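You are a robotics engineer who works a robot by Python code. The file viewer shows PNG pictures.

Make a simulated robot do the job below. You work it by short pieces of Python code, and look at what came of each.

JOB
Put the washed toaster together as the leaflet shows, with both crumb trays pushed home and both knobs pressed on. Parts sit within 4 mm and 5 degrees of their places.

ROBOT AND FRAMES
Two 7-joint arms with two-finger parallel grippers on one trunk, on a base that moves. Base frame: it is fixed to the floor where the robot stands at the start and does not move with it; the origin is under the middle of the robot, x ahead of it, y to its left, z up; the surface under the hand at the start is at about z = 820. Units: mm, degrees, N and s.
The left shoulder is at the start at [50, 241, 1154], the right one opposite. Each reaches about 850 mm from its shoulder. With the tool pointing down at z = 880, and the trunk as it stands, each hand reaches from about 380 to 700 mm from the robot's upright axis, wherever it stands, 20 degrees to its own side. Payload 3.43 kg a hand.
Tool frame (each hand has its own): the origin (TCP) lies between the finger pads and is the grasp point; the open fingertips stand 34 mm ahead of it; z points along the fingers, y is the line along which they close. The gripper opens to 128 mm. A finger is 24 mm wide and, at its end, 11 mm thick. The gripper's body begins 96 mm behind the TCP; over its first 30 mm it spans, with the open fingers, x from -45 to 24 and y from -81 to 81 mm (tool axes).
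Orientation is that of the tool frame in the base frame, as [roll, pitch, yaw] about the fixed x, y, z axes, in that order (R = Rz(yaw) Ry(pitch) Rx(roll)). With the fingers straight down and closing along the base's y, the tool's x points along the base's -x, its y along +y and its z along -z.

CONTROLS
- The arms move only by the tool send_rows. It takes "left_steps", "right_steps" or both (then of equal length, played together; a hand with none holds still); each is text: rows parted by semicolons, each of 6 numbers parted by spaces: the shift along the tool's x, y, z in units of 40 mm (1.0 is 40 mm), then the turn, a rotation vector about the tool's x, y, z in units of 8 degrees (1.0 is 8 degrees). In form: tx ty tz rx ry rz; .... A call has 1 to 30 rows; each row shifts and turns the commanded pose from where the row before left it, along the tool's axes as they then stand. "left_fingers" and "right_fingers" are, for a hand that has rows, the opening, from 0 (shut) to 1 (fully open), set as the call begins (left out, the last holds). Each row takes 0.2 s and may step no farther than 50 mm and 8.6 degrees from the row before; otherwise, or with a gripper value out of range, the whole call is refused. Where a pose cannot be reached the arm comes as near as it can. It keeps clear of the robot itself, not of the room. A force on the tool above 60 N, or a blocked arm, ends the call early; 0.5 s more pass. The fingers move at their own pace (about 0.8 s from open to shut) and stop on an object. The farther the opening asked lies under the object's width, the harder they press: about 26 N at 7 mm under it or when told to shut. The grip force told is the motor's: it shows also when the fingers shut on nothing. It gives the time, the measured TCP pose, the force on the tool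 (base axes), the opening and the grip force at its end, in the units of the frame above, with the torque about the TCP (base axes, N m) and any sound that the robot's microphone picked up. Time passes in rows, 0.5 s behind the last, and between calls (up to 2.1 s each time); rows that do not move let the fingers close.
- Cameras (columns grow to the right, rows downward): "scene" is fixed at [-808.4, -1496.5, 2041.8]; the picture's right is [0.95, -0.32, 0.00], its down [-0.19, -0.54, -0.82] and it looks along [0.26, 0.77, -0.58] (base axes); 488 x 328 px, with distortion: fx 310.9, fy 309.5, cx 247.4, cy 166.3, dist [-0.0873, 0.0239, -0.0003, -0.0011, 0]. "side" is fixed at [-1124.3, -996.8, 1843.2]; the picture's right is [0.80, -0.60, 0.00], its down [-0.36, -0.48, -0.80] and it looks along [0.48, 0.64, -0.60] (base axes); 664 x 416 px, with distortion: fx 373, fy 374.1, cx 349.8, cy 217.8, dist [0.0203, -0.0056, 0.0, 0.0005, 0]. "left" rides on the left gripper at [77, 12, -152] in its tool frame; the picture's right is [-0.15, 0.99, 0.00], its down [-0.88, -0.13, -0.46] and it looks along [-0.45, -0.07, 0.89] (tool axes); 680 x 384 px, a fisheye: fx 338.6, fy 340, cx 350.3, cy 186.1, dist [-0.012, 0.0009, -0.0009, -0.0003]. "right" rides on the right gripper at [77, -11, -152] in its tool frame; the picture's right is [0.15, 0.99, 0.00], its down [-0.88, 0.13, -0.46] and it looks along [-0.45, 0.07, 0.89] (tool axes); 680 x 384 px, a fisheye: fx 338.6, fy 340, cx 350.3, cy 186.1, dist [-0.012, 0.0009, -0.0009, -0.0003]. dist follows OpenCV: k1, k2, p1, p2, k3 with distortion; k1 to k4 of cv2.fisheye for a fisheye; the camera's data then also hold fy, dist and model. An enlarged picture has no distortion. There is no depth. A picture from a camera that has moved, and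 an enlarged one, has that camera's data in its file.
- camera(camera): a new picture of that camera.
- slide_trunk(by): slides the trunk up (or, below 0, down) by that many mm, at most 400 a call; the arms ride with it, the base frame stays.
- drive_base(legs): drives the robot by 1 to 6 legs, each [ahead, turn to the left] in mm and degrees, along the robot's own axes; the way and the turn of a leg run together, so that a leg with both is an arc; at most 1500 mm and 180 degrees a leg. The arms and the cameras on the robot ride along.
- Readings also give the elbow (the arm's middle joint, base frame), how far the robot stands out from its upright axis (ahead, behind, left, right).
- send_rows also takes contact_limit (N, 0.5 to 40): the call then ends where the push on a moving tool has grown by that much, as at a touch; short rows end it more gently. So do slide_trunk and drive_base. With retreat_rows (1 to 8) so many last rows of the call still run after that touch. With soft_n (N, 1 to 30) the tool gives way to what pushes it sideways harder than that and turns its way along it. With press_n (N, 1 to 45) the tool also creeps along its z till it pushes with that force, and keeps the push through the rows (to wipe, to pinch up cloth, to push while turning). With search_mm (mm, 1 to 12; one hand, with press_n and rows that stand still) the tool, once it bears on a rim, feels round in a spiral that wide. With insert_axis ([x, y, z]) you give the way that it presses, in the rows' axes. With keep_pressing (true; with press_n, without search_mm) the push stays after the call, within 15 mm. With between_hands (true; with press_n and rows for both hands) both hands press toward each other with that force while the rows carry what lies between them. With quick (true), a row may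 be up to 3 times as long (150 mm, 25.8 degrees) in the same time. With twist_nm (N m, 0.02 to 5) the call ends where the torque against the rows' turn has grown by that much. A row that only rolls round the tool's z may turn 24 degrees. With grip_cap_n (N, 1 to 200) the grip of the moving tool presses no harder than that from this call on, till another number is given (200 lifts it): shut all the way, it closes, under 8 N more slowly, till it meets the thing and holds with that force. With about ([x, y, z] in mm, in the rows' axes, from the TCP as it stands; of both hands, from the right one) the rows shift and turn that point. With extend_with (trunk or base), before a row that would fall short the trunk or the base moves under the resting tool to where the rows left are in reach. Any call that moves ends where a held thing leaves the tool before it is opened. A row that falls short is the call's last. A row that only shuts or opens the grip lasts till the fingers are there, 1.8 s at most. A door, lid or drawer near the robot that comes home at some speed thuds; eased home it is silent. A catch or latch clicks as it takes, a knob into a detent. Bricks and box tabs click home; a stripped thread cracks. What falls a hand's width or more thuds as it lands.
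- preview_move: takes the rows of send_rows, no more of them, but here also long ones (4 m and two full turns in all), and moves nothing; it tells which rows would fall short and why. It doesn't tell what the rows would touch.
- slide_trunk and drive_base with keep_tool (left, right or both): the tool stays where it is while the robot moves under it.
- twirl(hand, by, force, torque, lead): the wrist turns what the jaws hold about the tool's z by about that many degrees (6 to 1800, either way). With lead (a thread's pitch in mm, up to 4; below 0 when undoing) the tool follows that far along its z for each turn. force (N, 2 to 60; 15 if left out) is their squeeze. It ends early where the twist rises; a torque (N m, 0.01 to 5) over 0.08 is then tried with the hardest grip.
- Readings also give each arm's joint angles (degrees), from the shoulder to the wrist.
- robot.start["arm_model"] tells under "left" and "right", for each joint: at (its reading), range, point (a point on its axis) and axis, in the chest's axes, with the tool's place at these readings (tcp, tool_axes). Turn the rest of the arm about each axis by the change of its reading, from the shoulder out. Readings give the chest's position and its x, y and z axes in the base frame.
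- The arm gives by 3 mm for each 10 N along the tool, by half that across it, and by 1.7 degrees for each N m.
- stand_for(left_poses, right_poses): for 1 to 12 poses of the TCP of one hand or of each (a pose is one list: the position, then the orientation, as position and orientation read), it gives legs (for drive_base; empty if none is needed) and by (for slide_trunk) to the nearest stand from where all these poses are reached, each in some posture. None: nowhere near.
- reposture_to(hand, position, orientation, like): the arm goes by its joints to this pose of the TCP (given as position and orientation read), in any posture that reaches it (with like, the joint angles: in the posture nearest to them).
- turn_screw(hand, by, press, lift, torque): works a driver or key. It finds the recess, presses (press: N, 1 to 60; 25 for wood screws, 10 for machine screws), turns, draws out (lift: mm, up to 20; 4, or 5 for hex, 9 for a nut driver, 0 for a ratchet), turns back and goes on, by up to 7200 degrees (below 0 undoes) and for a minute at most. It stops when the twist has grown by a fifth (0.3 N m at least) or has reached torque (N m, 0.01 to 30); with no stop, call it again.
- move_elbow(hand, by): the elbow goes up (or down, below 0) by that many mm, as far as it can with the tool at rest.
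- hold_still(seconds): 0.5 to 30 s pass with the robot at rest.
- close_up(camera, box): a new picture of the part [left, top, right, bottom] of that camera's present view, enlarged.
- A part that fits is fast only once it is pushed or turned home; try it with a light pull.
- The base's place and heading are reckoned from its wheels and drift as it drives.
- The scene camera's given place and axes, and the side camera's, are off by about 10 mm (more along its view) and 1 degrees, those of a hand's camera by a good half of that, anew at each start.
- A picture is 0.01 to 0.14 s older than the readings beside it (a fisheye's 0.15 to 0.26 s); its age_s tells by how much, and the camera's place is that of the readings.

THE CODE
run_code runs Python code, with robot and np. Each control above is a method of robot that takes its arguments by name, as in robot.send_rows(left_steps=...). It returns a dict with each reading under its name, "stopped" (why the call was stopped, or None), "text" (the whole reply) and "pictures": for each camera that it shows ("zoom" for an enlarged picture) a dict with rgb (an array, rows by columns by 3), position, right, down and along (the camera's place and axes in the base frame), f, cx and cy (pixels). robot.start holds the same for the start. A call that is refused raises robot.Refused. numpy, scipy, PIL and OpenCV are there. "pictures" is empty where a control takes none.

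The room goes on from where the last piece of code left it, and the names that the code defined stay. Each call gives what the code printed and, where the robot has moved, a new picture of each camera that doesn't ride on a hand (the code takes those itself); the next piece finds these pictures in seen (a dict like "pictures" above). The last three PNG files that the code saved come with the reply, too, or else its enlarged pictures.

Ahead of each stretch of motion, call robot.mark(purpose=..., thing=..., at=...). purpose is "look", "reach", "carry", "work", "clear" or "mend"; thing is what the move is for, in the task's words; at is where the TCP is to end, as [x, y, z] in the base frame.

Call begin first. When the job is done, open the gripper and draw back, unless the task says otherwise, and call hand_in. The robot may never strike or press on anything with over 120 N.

Request:
begin()

```text
The code runs in /workdir/runs/start0.
t: 0.0
left_position: [298.5, -56.8, 1157.4]
left_orientation: [-180.0, 0.1, -179.9]
left_contact_force: [-0.5, 0.9, 0.1]
left_wrist_torque: [0.01, 0.01, 0.01]
left_finger_gap: 127.9
left_finger_force: 0.0
left_joint angles: [122.6, 2.7, -78.0, 91.0, -56.5, 101.0, -84.8]
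left_elbow: [308.7, 236.3, 1325.7]
right_position: [335.7, -440.9, 1181.2]
right_orientation: [-179.8, 0.1, -179.9]
right_contact_force: [0.5, -0.1, 0.5]
right_wrist_torque: [0.0, -0.04, 0.03]
right_finger_gap: 127.8
right_finger_force: 0.1
right_joint angles: [2.8, 119.5, 21.8, 96.3, -56.3, 108.2, -163.1]
right_elbow: [59.4, -507.5, 1311.3]
trunk travel left (down, up): [-325.0, 76.0]
robot x, y, heading: [-0.5, 3.7, 0.4]
stands out: [380.0, 280.0, 297.0, 576.0]
chest position: [-0.5, 1.0, 1153.7]
chest axes: [[1.0, 0.0, 0.0], [0.0, 1.0, 0.0], [0.0, 0.0, 1.0]]
at 0 s; pictures: scene, side
```

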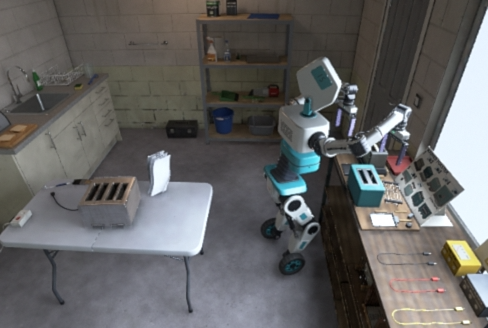

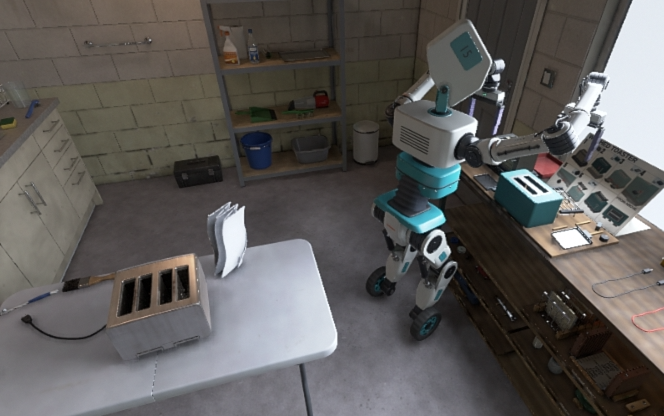

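```python
from PIL import Image
import cv2
def save(p,name,scale=1):
    im=Image.fromarray(p['rgb'])
    if scale!=1: im=im.resize((int(im.width*scale),int(im.height*scale)),Image.LANCZOS)
    im.save(name)
print(robot.start.keys())
r=robot.close_up(camera='side',box=[470,120,664,270]); save(r['pictures']['zoom'],'a.png'); print({k:v for k,v in r['pictures']['zoom'].items() if k!='rgb'}, r['pictures']['zoom']['rgb'].shape)
L=robot.camera(camera='left')['pictures']['left']; save(L,'l.png',2)
R=robot.camera(camera='right')['pictures']['right']; save(R,'r.png',2)
print({k:v for k,v in L.items() if k!='rgb'})
print({k:v for k,v in R.items() if k!='rgb'})
```

```text
dict_keys(['stopped', 'text', 't', 'left_position', 'left_orientation', 'left_contact_force', 'left_wrist_torque', 'left_finger_gap', 'left_finger_force', 'left_joint angles', 'left_elbow', 'right_position', 'right_orientation', 'right_contact_force', 'right_wrist_torque', 'right_finger_gap', 'right_finger_force', 'right_joint angles', 'right_elbow', 'trunk travel left (down, up)', 'robot x, y, heading', 'stands out', 'chest position', 'chest axes', 'pictures', 'arm_model'])
{'position': array([-1124.3,  -996.8,  1843.2]), 'right': array([ 0.7994, -0.6008,  0.    ]), 'down': array([-0.3621, -0.4817, -0.798 ]), 'along': array([ 0.4795,  0.6379, -0.6026]), 'f': 1038.5, 'cx': -266.7, 'cy': 270.4, 'age_s': 0.049} (415, 664, 3)
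{'position': array([ 222.8,  -44.8, 1308.5]), 'right': array([ 1.449e-01,  9.895e-01, -3.000e-04]), 'down': array([ 0.8806, -0.1288,  0.456 ]), 'along': array([ 0.4511, -0.0664, -0.89  ]), 'f': 338.6, 'cx': 350.3, 'cy': 186.1, 'fy': 340.0, 'dist': array([-0.012 ,  0.0009, -0.0009, -0.0003]), 'model': 'fisheye', 'age_s': 0.218}
{'position': array([ 258.3, -453.4, 1334.1]), 'right': array([-0.1464,  0.9892, -0.0019]), 'down': array([0.8798, 0.1311, 0.4569]), 'along': array([ 0.4522,  0.0652, -0.8895]), 'f': 338.6, 'cx': 350.3, 'cy': 186.1, 'fy': 340.0, 'dist': array([-0.012 ,  0.0009, -0.0009, -0.0003]), 'model': 'fisheye', 'age_s': 0.228}
at 0 s; pictures: a.png, l.png, r.png
```

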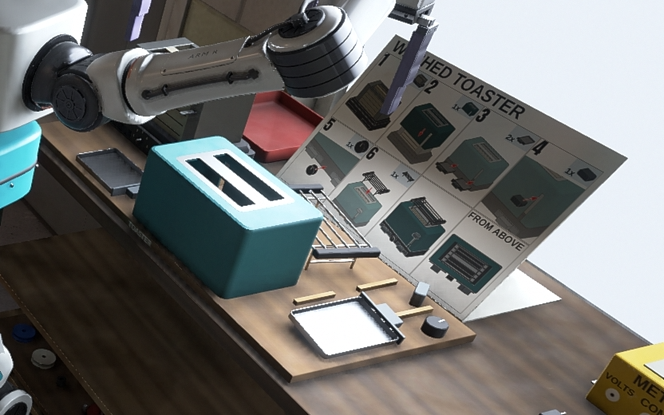

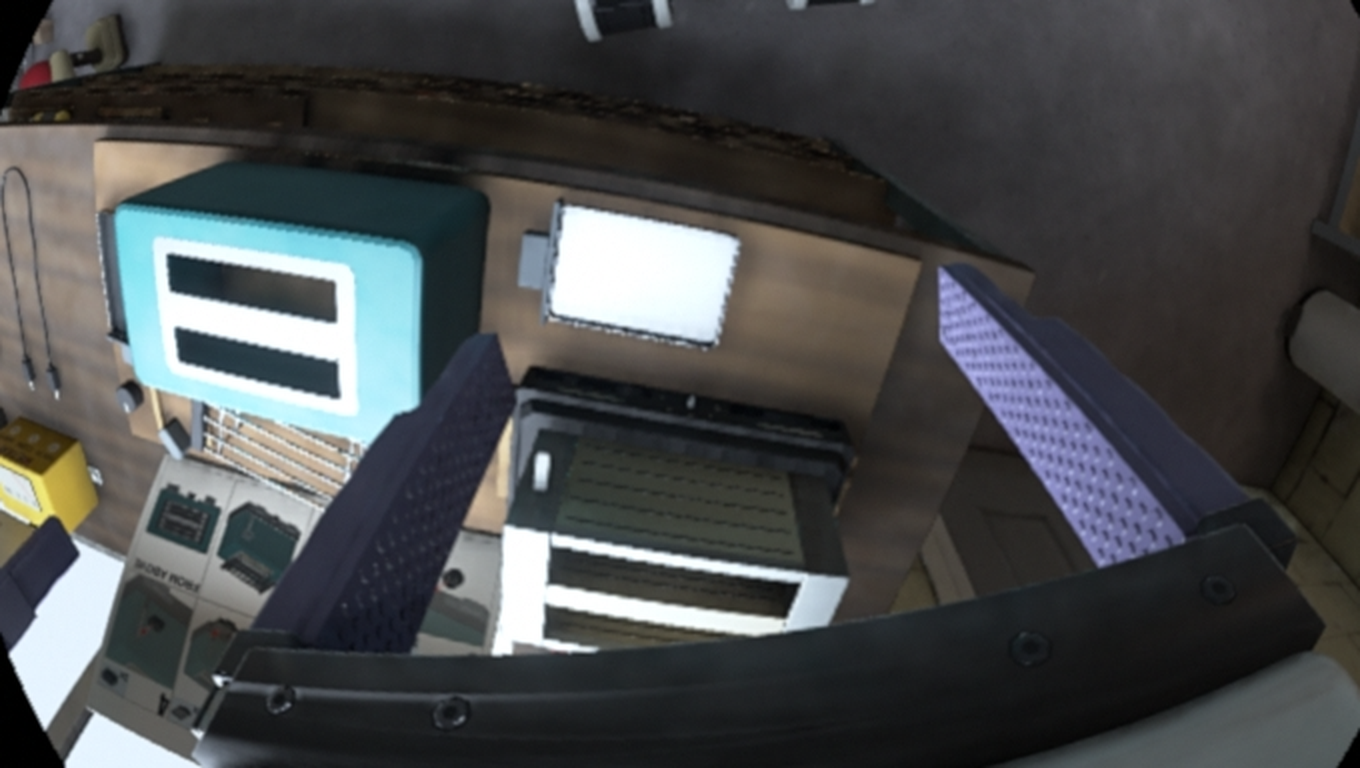

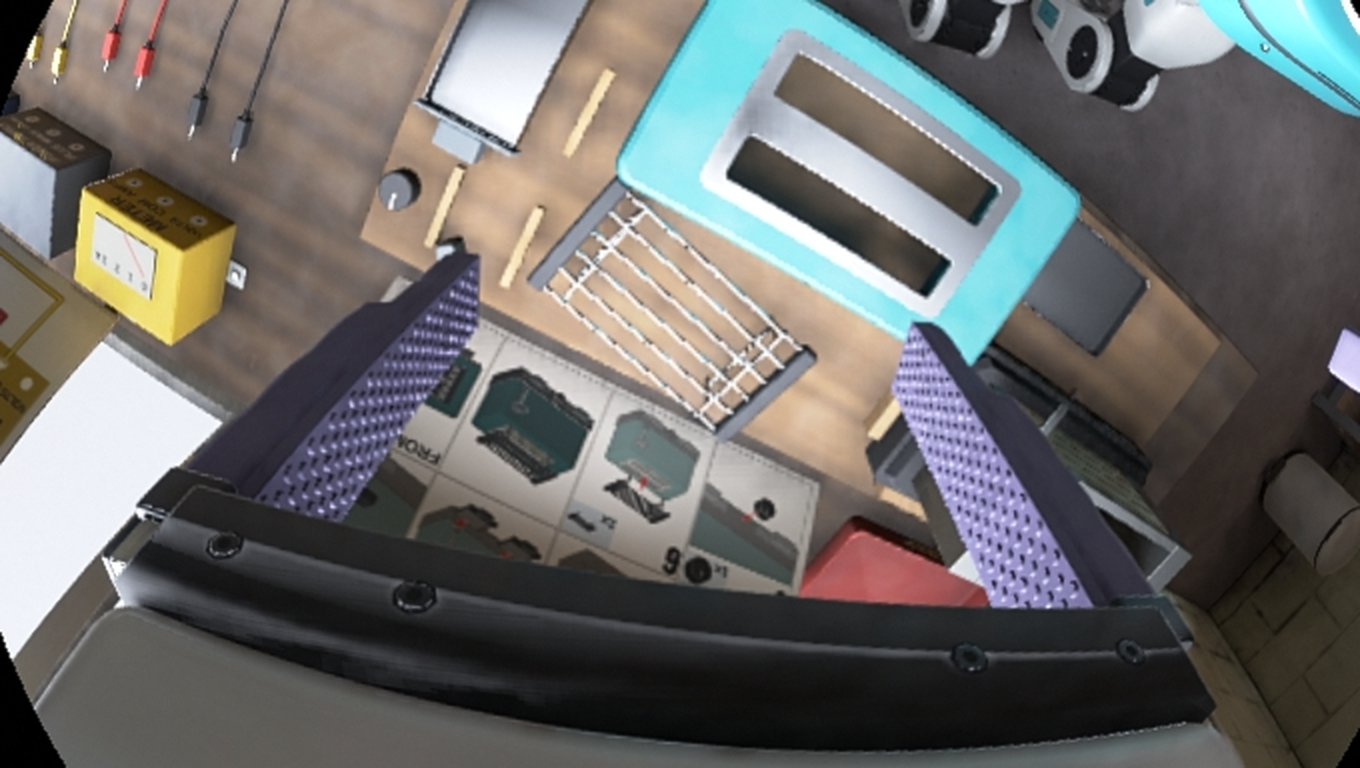

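```python
def zoom(cam,box,name,scale=1.5):
    p=robot.close_up(camera=cam,box=box)['pictures']['zoom']; save(p,name,scale); return p
z1=zoom('side',[565,128,625,168],'a.png',2)
z2=zoom('side',[595,145,660,190],'b.png',2)
z3=zoom('side',[550,150,610,195],'c.png',2)
```

```text
at 0 s; pictures: a.png, b.png, c.png
```

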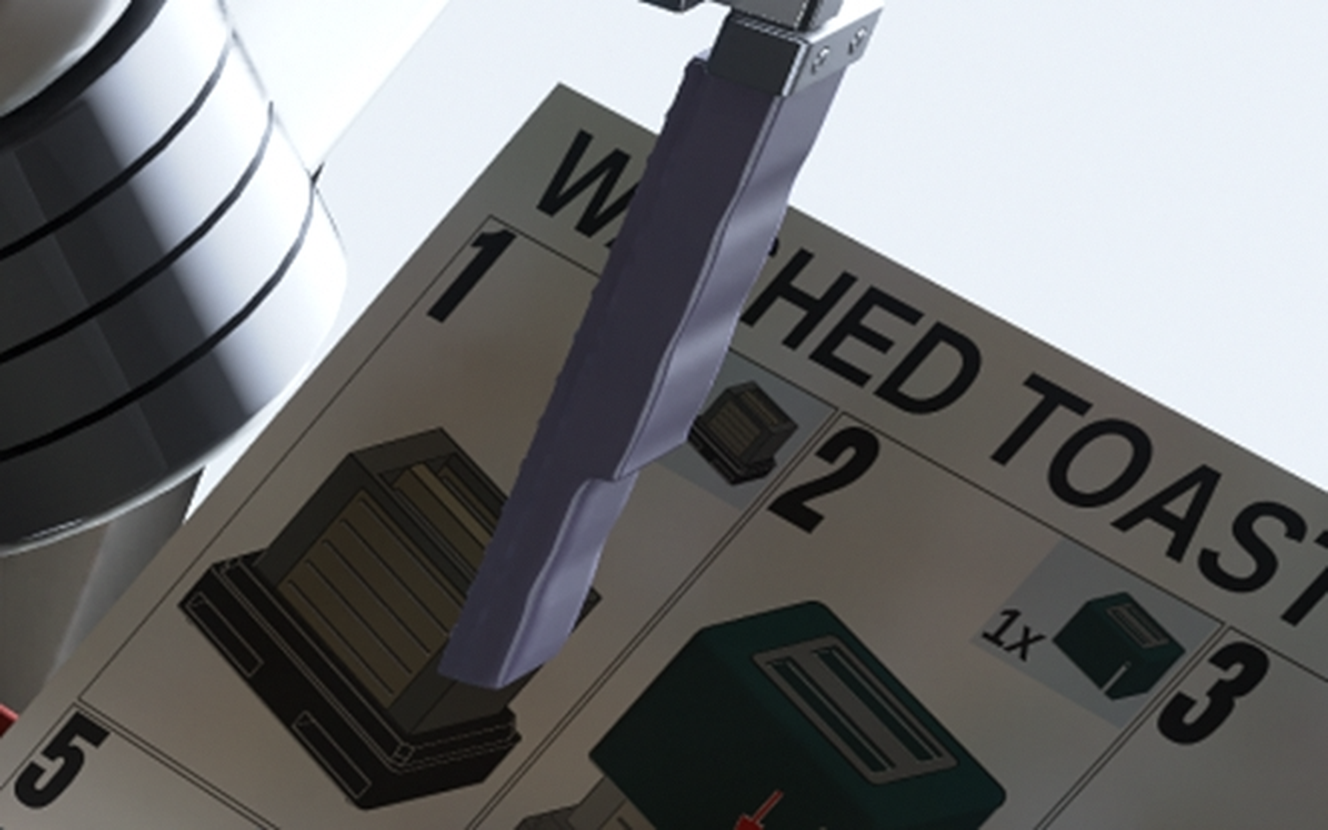

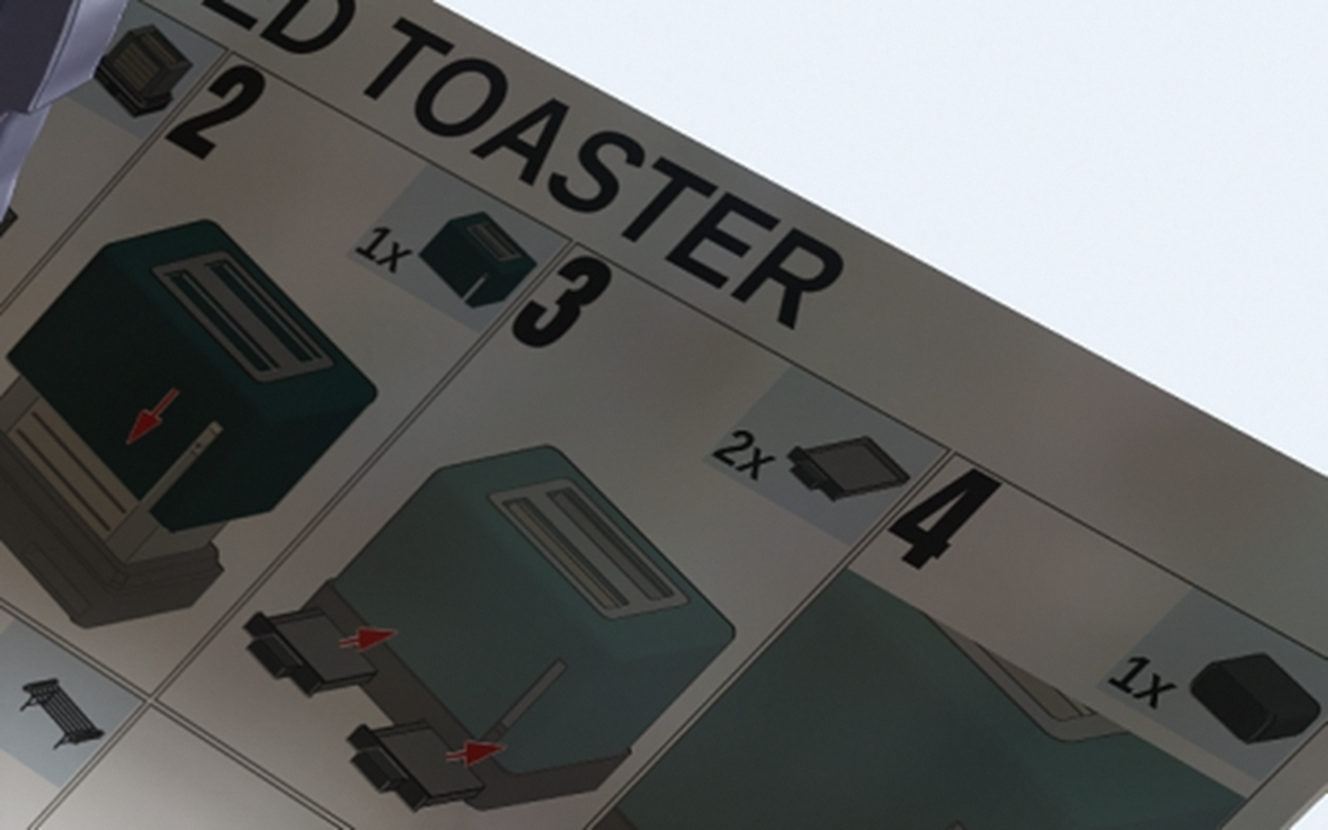

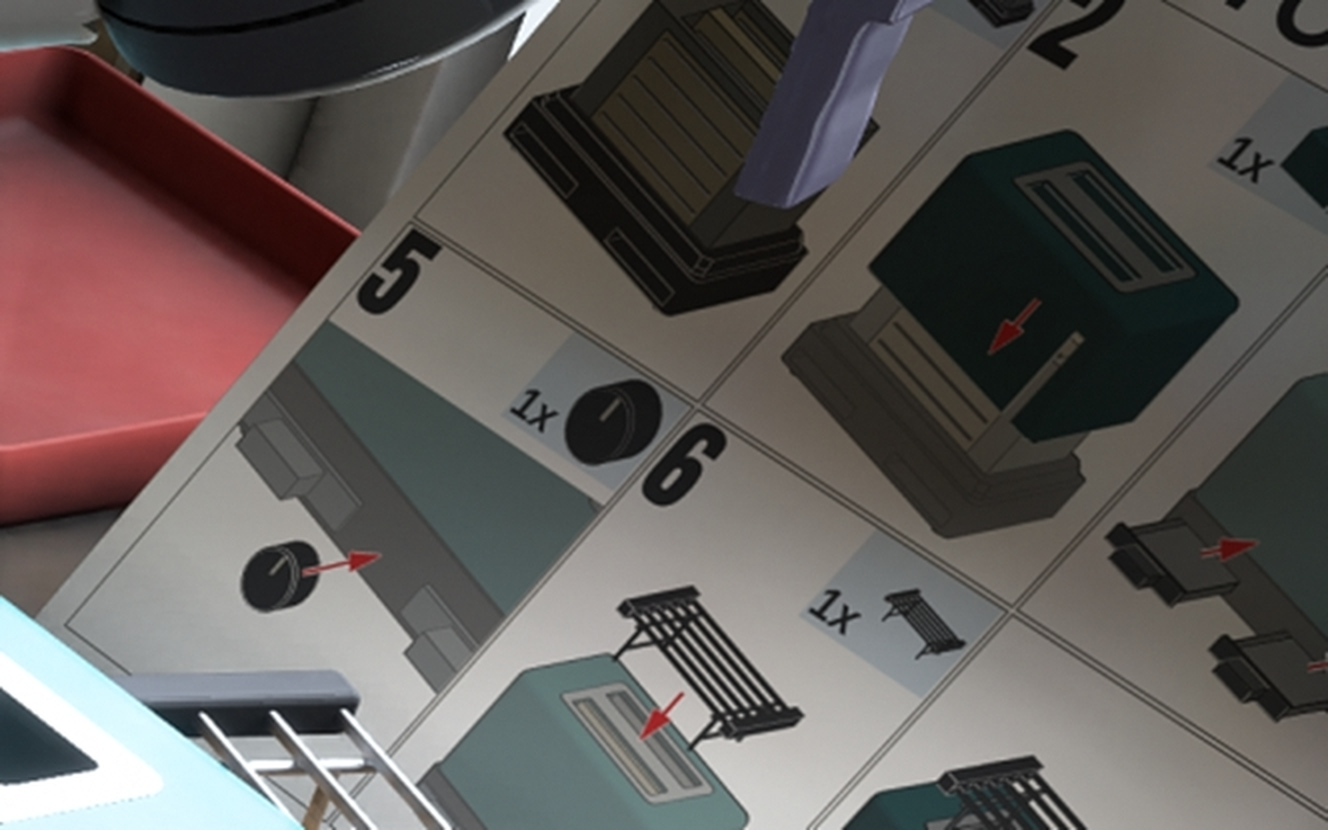

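```python
z1=zoom('side',[605,160,660,200],'a.png',2)
z2=zoom('side',[575,172,630,217],'b.png',2)
z3=zoom('scene',[385,140,475,230],'c.png',2)
```

```text
at 0 s; pictures: a.png, b.png, c.png
```

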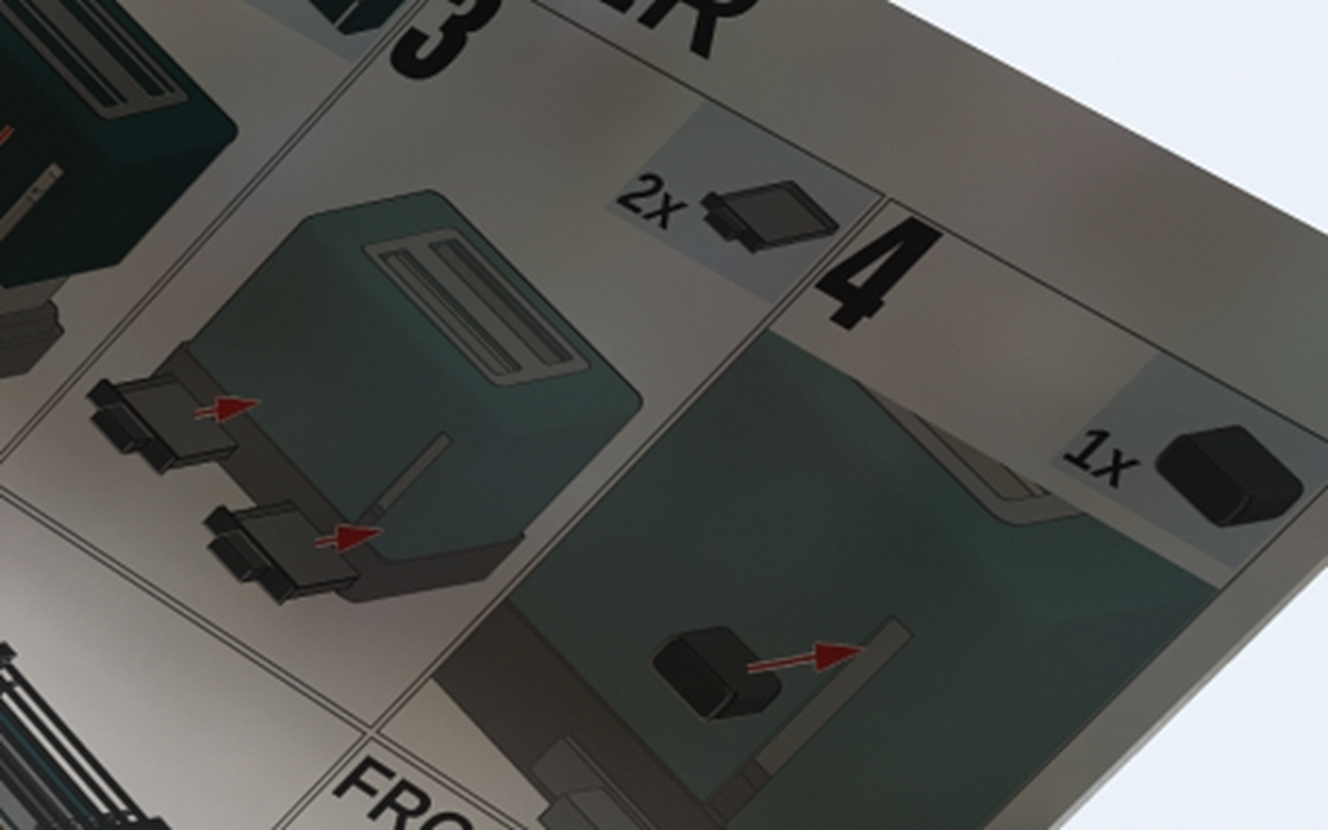

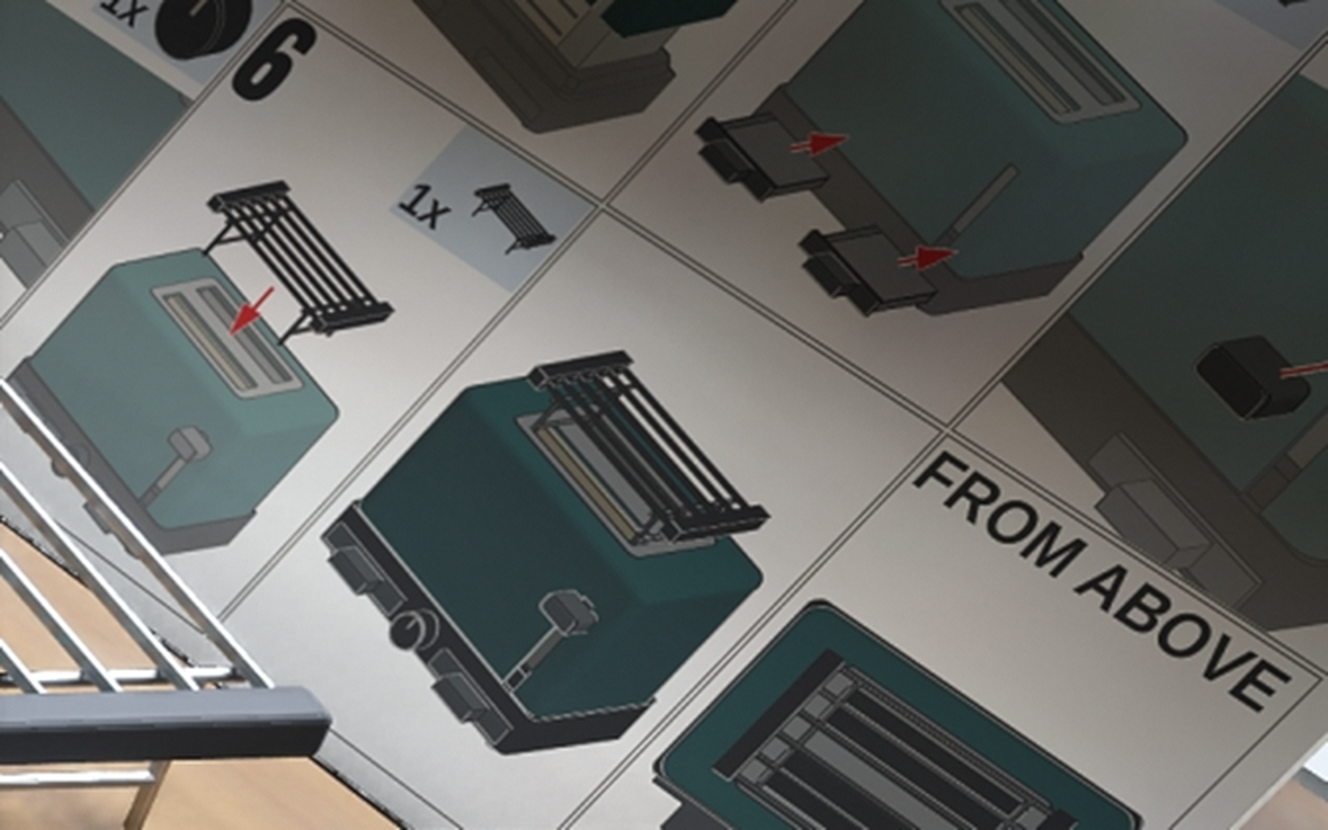

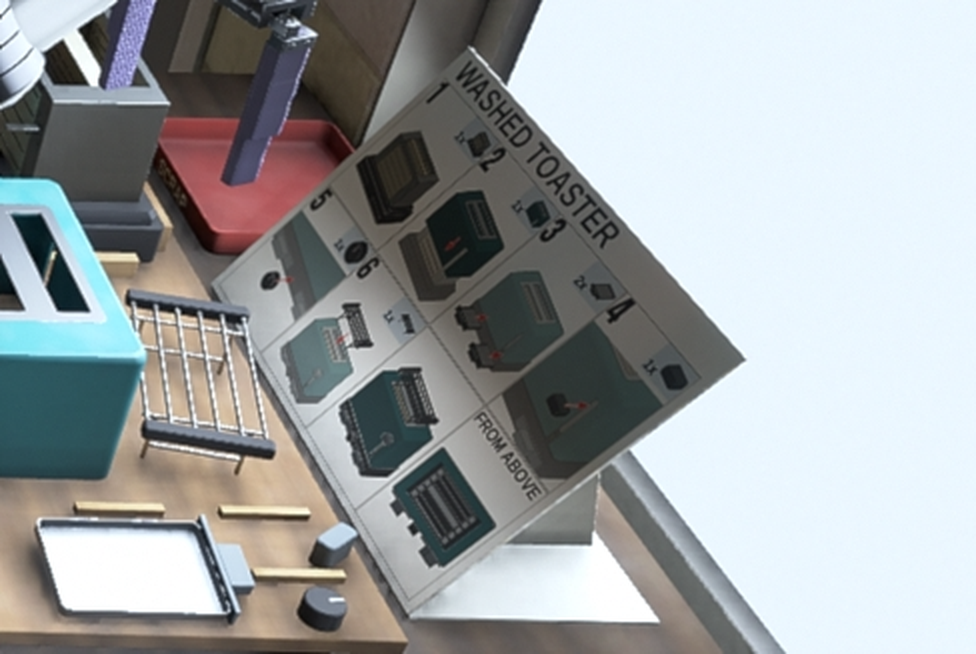

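```python
z1=zoom('side',[590,200,630,230],'a.png',2)
z2=zoom('side',[550,205,620,255],'b.png',2)
z3=zoom('scene',[365,195,425,235],'c.png',2.5)
```

```text
at 0 s; pictures: a.png, b.png, c.png
```

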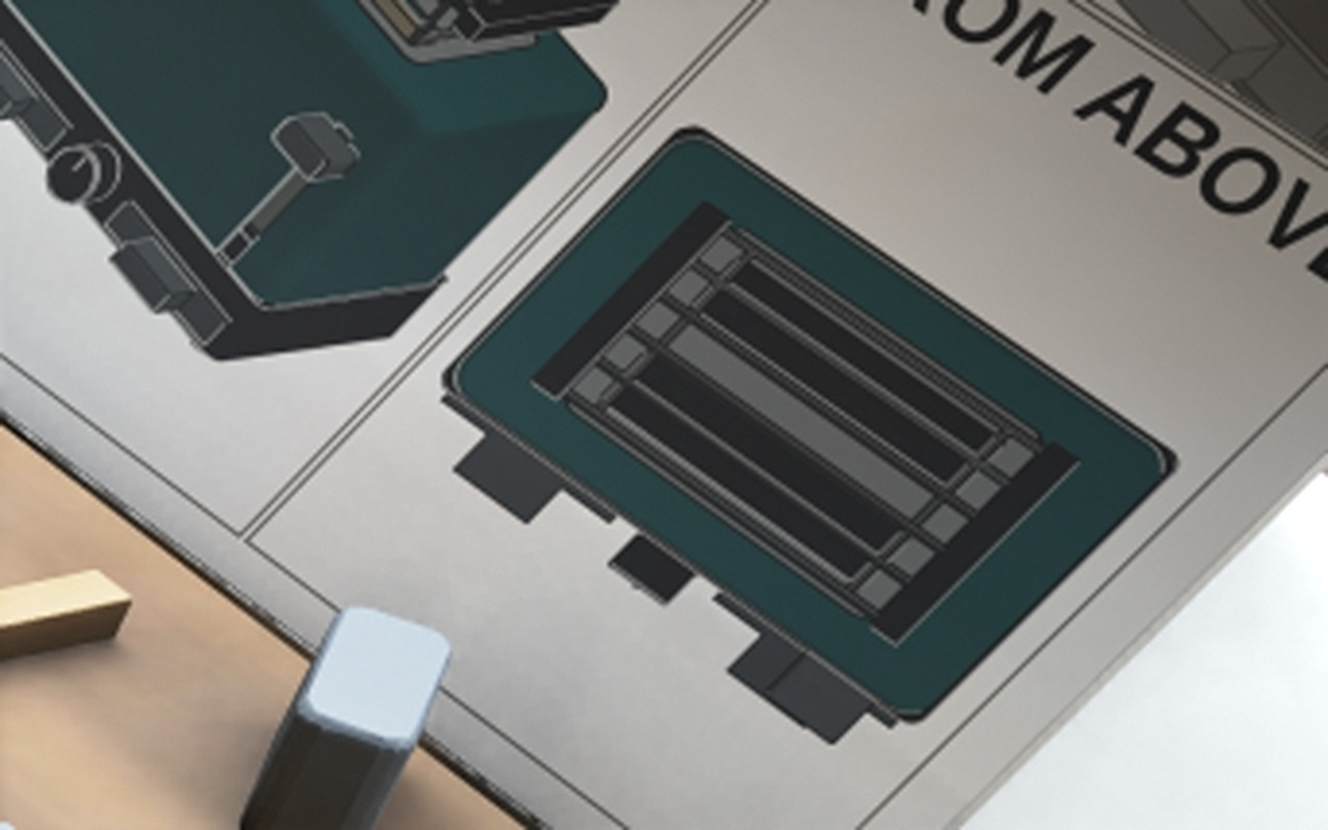

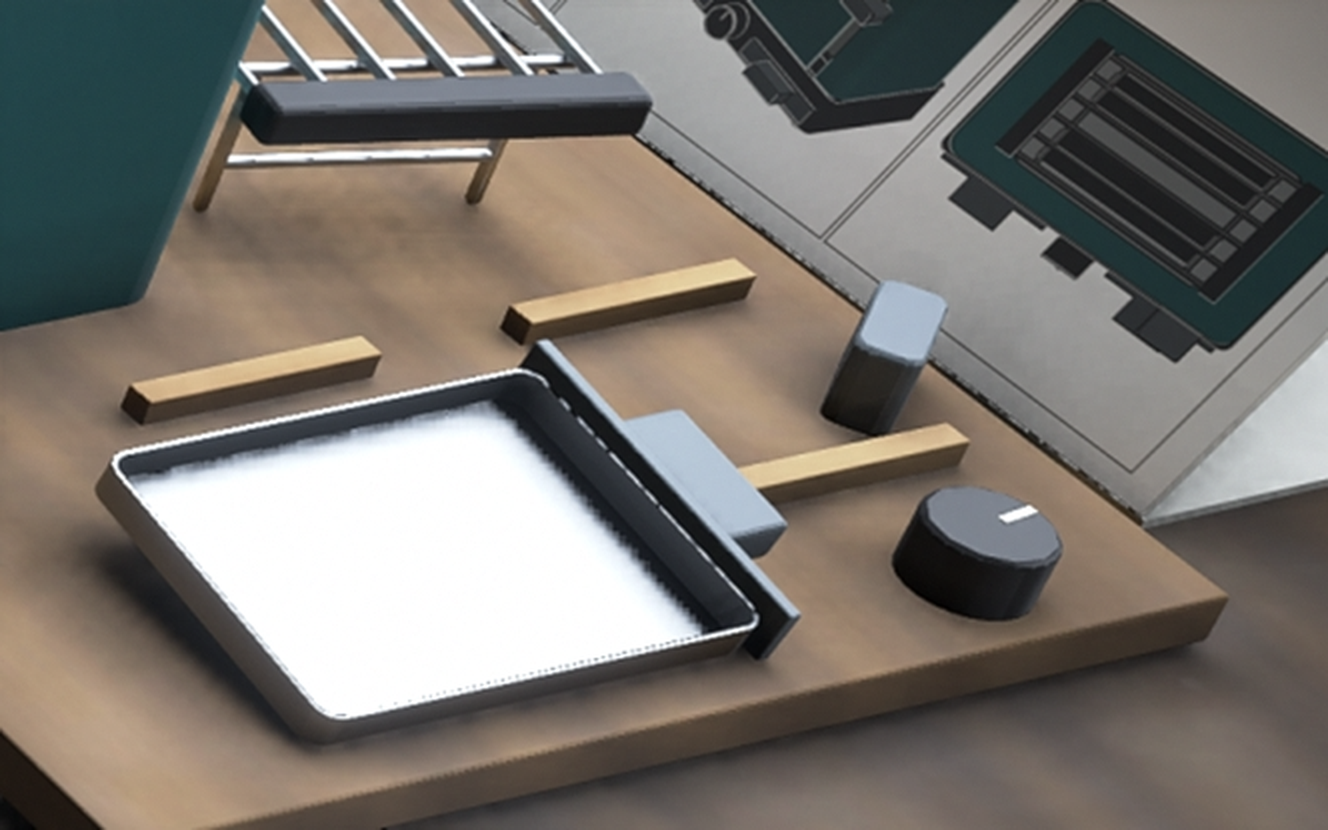

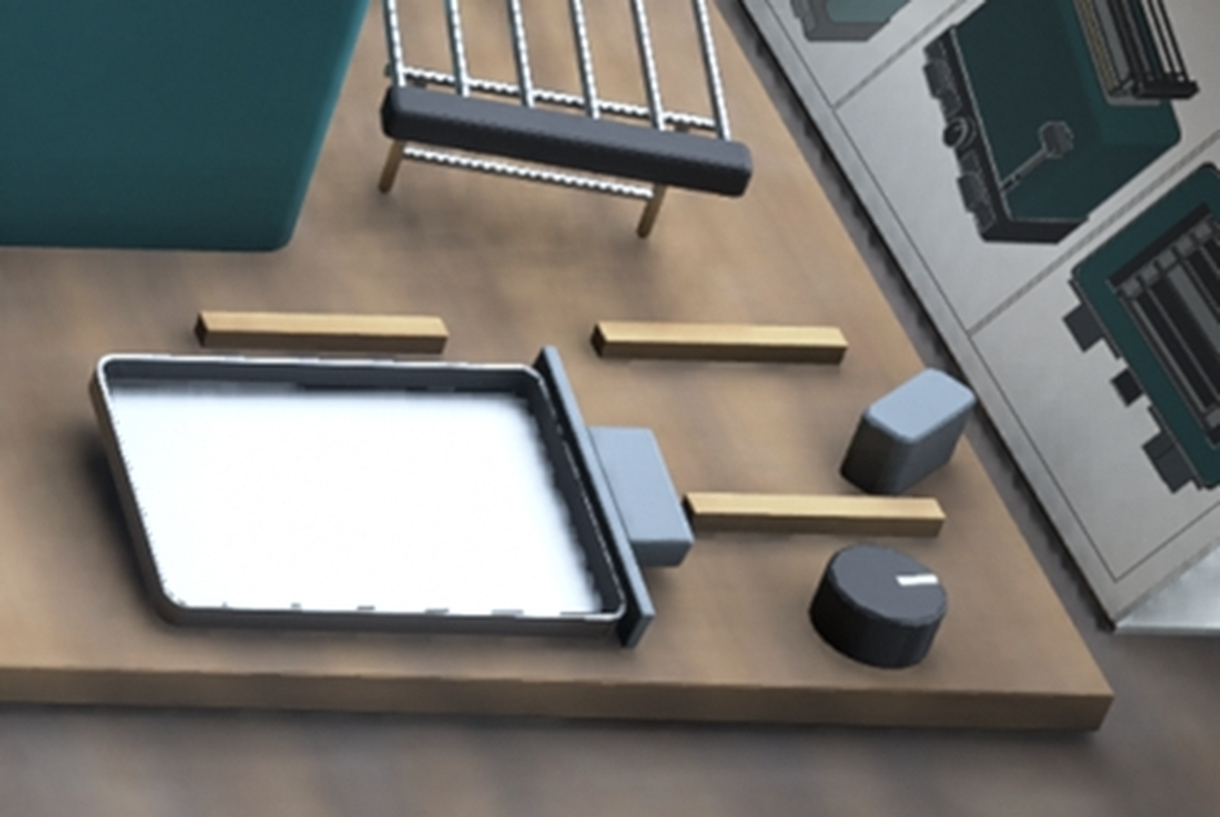

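```python
z1=zoom('left',[230,150,450,330],'a.png',2)
z2=zoom('side',[470,120,560,195],'b.png',2)
z3=zoom('scene',[330,135,410,200],'c.png',2.5)
```

```text
at 0 s; pictures: a.png, b.png, c.png
```

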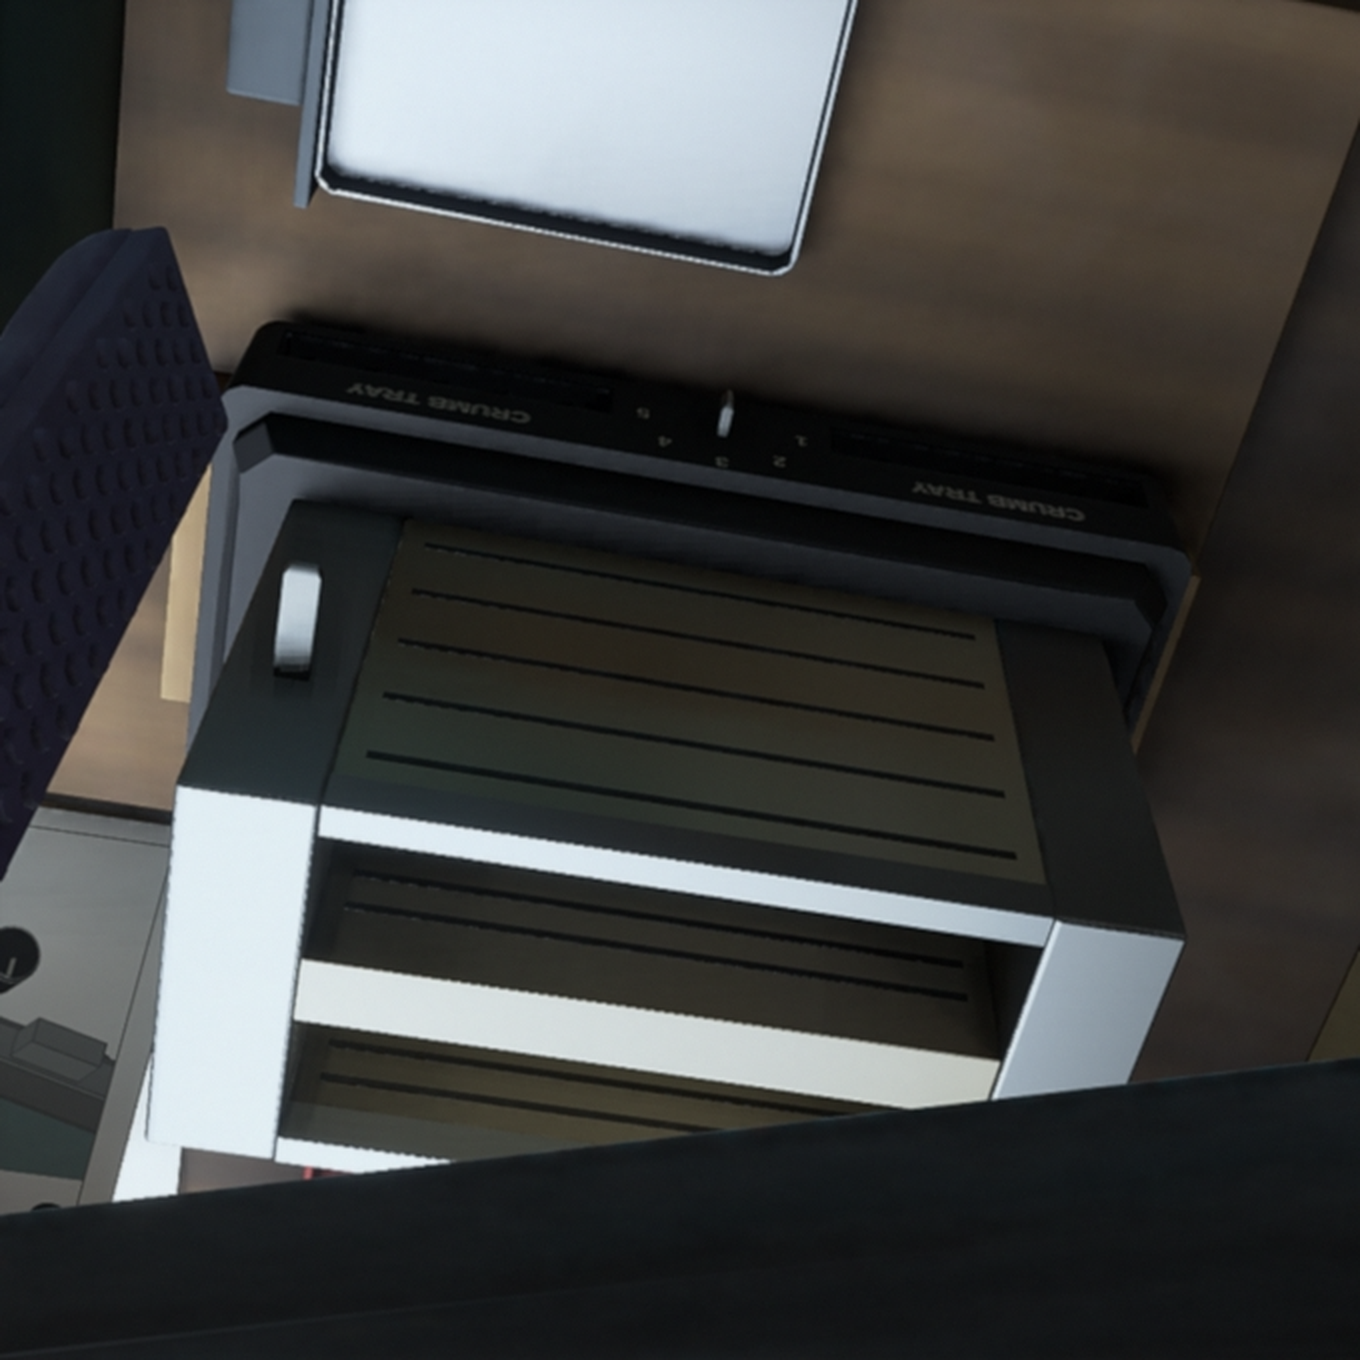

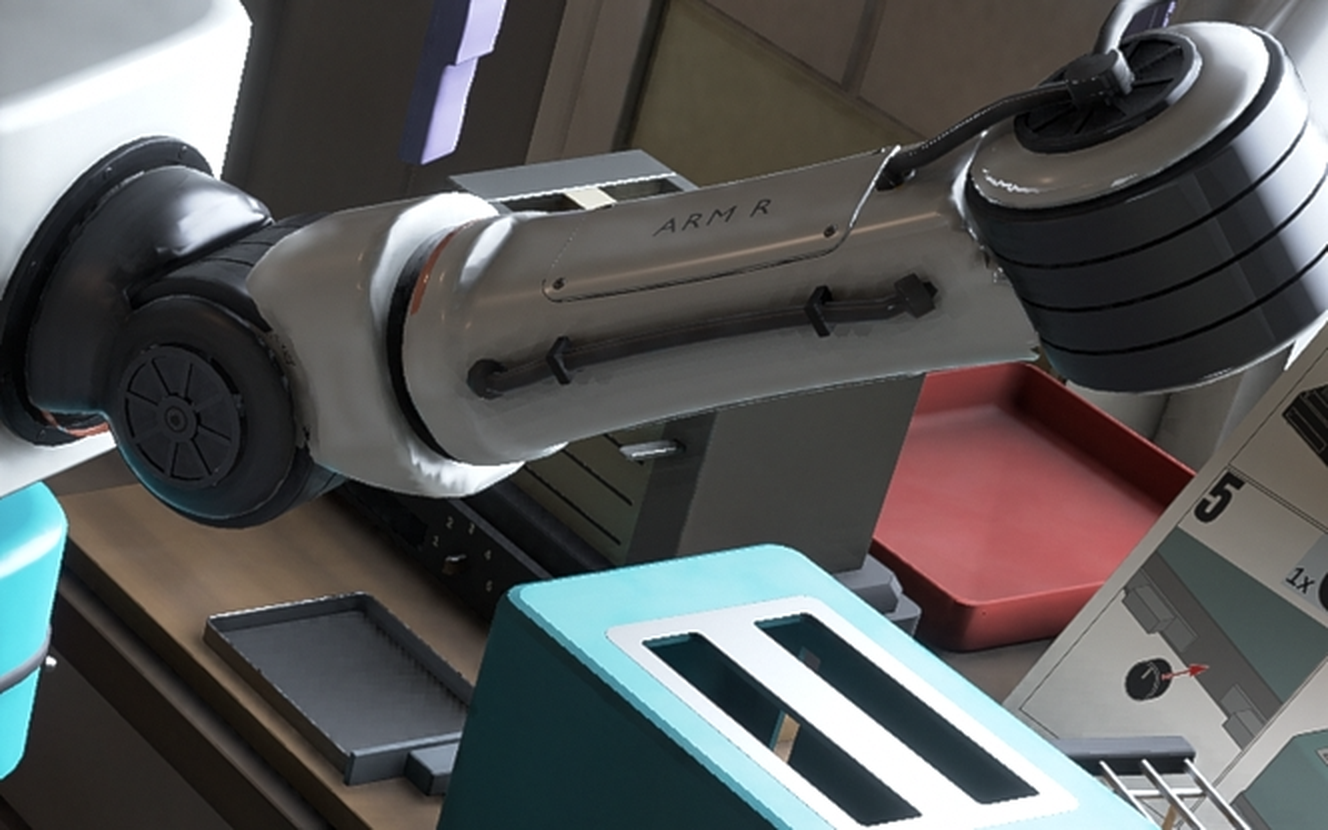

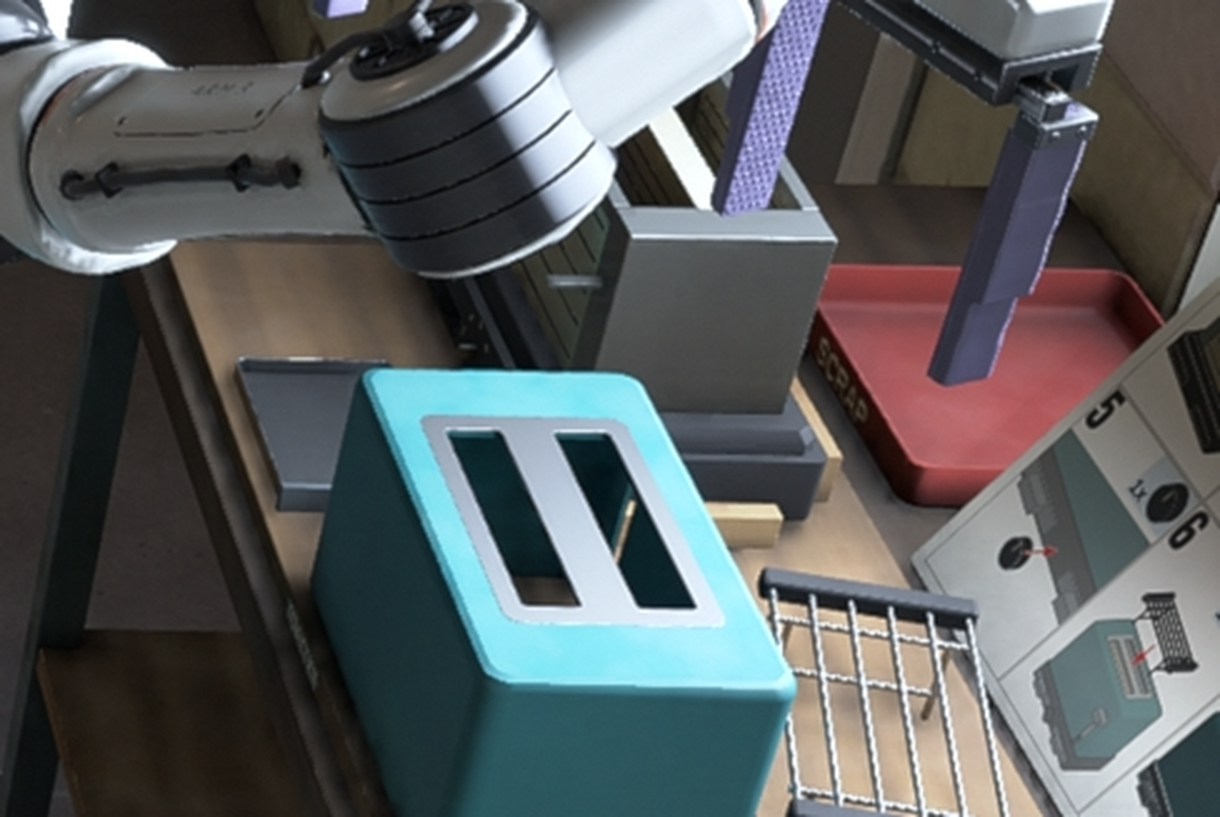

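```python
from scipy.spatial.transform import Rotation as Rot
from scipy.optimize import least_squares
from PIL import ImageDraw
np.set_printoptions(precision=1,suppress=True,linewidth=150)
def camR(p): return np.array([p['right'],p['down'],p['along']],float)
def proj(p,X):
    X=np.asarray(X,float); sh=X.shape[:-1]; X=X.reshape(-1,3)
    c=(X-p['position'])@camR(p).T
    fx=p['f']; fy=p.get('fy',fx)
    if p.get('model')=='fisheye':
        r=np.hypot(c[:,0],c[:,1]); th=np.arctan2(r,c[:,2]); k=p['dist']
        td=th*(1+k[0]*th**2+k[1]*th**4+k[2]*th**6+k[3]*th**8); s=td/np.maximum(r,1e-9)
        x=c[:,0]*s;y=c[:,1]*s
    else:
        x=c[:,0]/c[:,2];y=c[:,1]/c[:,2]
        if p.get('dist') is not None:
            k1,k2,p1,p2,k3=p['dist']; r2=x*x+y*y; f=1+k1*r2+k2*r2*r2+k3*r2**3
            x,y=x*f+2*p1*x*y+p2*(r2+2*x*x), y*f+p1*(r2+2*y*y)+2*p2*x*y
    return np.stack([x*fx+p['cx'],y*fy+p['cy']],-1).reshape(sh+(2,))
def ray(p,u,v):
    fx=p['f']; fy=p.get('fy',fx); x=(u-p['cx'])/fx; y=(v-p['cy'])/fy
    if p.get('model')=='fisheye':
        td=np.hypot(x,y); th=td;k=p['dist']
        for i in range(20): th=td/(1+k[0]*th**2+k[1]*th**4+k[2]*th**6+k[3]*th**8)
        d=np.array([x/td*np.sin(th),y/td*np.sin(th),np.cos(th)])
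    else:
        if p.get('dist') is not None:
            x,y=cv2.undistortPoints(np.array([[[x,y]]],float),np.eye(3),np.array(p['dist'],float))[0,0]
        d=np.array([x,y,1.])
    d=d@camR(p); return d/np.linalg.norm(d)
def onz(p,u,v,z):
    d=ray(p,u,v); return p['position']+d*(z-p['position'][2])/d[2]
def onplane(p,u,v,P0,n):
    d=ray(p,u,v); return p['position']+d*np.dot(np.array(P0)-p['position'],n)/np.dot(d,n)
def tri(*obs):
    A=np.zeros((3,3));b=np.zeros(3)
    for p,u,v in obs:
        d=ray(p,u,v);M=np.eye(3)-np.outer(d,d);A+=M;b+=M@p['position']
    X=np.linalg.solve(A,b)
    return X,[round(float(np.linalg.norm(np.cross(X-p['position'],ray(p,u,v)))),1) for p,u,v in obs]
def ortho(p,z,x0,x1,y0,y1,s=1.5,grid=50):
    # up = +x, left = +y
    xs=x1-np.arange(int((x1-x0)*s))/s; ys=y1-np.arange(int((y1-y0)*s))/s
    X,Y=np.meshgrid(xs,ys,indexing='ij'); uv=proj(p,np.stack([X,Y,np.full_like(X,z)],-1)).astype(np.float32)
    im=Image.fromarray(cv2.remap(p['rgb'],uv[...,0],uv[...,1],cv2.INTER_CUBIC)); d=ImageDraw.Draw(im)
    if grid:
      for x in range(int(np.ceil(x0/grid))*grid,int(x1),grid):
        d.text((0,(x1-x)*s),str(x),fill='yellow')
        for y in range(int(np.ceil(y0/grid))*grid,int(y1),grid):
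            d.line([((y1-y)*s-3,(x1-x)*s),((y1-y)*s+3,(x1-x)*s)],fill='red');d.line([((y1-y)*s,(x1-x)*s-3),((y1-y)*s,(x1-x)*s+3)],fill='red')
      for y in range(int(np.ceil(y0/grid))*grid,int(y1),grid): d.text(((y1-y)*s,0),str(y),fill='yellow')
    return im
def Z(cam,box): return robot.close_up(camera=cam,box=box)['pictures']['zoom']
ortho(L,820,100,750,-750,250).save('a.png'); ortho(R,820,100,750,-750,250).save('b.png')
S0=Z('side',[470,140,630,260]); ortho(S0,820,100,750,-750,250).save('c.png')
print(robot.start['arm_model'])
```

```text
{'left': {'at': [122.57, 2.66, -77.96, 90.97, -56.53, 100.99, -84.78], 'range': [[-66.0, 170.0], [-23.0, 147.0], [-147.0, 147.0], [2.0, 144.0], [-164.0, 164.0], [-115.0, 115.0], [-172.0, 172.0]], 'point': [[50.0, 176.8, 0.0], [50.0, 241.2, 0.0], [128.3, 245.5, 50.0], [309.5, 236.0, 170.7], [317.8, 142.8, 199.9], [299.8, -56.7, 238.9], [299.8, -56.7, 183.9]], 'axis': [[0.0, -1.0, 0.0], [-0.5384, 0.0, 0.8427], [-0.8418, -0.0465, -0.5378], [0.5347, -0.2084, -0.8189], [0.0882, 0.9776, -0.1912], [0.996, -0.0899, -0.0003], [0.0003, 0.0006, 1.0]], 'slides': [False, False, False, False, False, False, False], 'tcp': [299.8, -56.8, 2.9], 'tool_axes': [[-1.0, -0.001, 0.0003], [-0.001, 1.0, -0.0006], [-0.0003, -0.0006, -1.0]]}, 'right': {'at': [2.81, 119.45, 21.78, 96.28, -56.35, 108.16, -163.07], 'range': [[-66.0, 170.0], [-23.0, 147.0], [-147.0, 147.0], [2.0, 144.0], [-164.0, 164.0], [-115.0, 115.0], [-172.0, 172.0]], 'point': [[50.0, -176.7, 0.0], [50.0, -241.1, 0.0], [47.8, -322.1, 45.7], [60.8, -507.4, 159.6], [149.5, -497.8, 200.2], [334.9, -441.4, 263.9], [335.0, -441.5, 208.9]], 'axis': [[0.0, -1.0, 0.0], [-0.9988, 0.0, -0.0491], [-0.0241, -0.8708, 0.4911], [-0.4103, 0.4566, 0.7894], [0.9088, 0.2766, 0.3124], [-0.2904, 0.9569, -0.0024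], [0.0014, -0.0021, -1.0]], 'slides': [False, False, False, False, False, False, False], 'tcp': [335.2, -441.9, 27.9], 'tool_axes': [[-1.0, 0.0008, -0.0014], [0.0008, 1.0, -0.0021], [0.0014, -0.0021, -1.0]]}}
at 0 s; pictures: a.png, b.png, c.png
```

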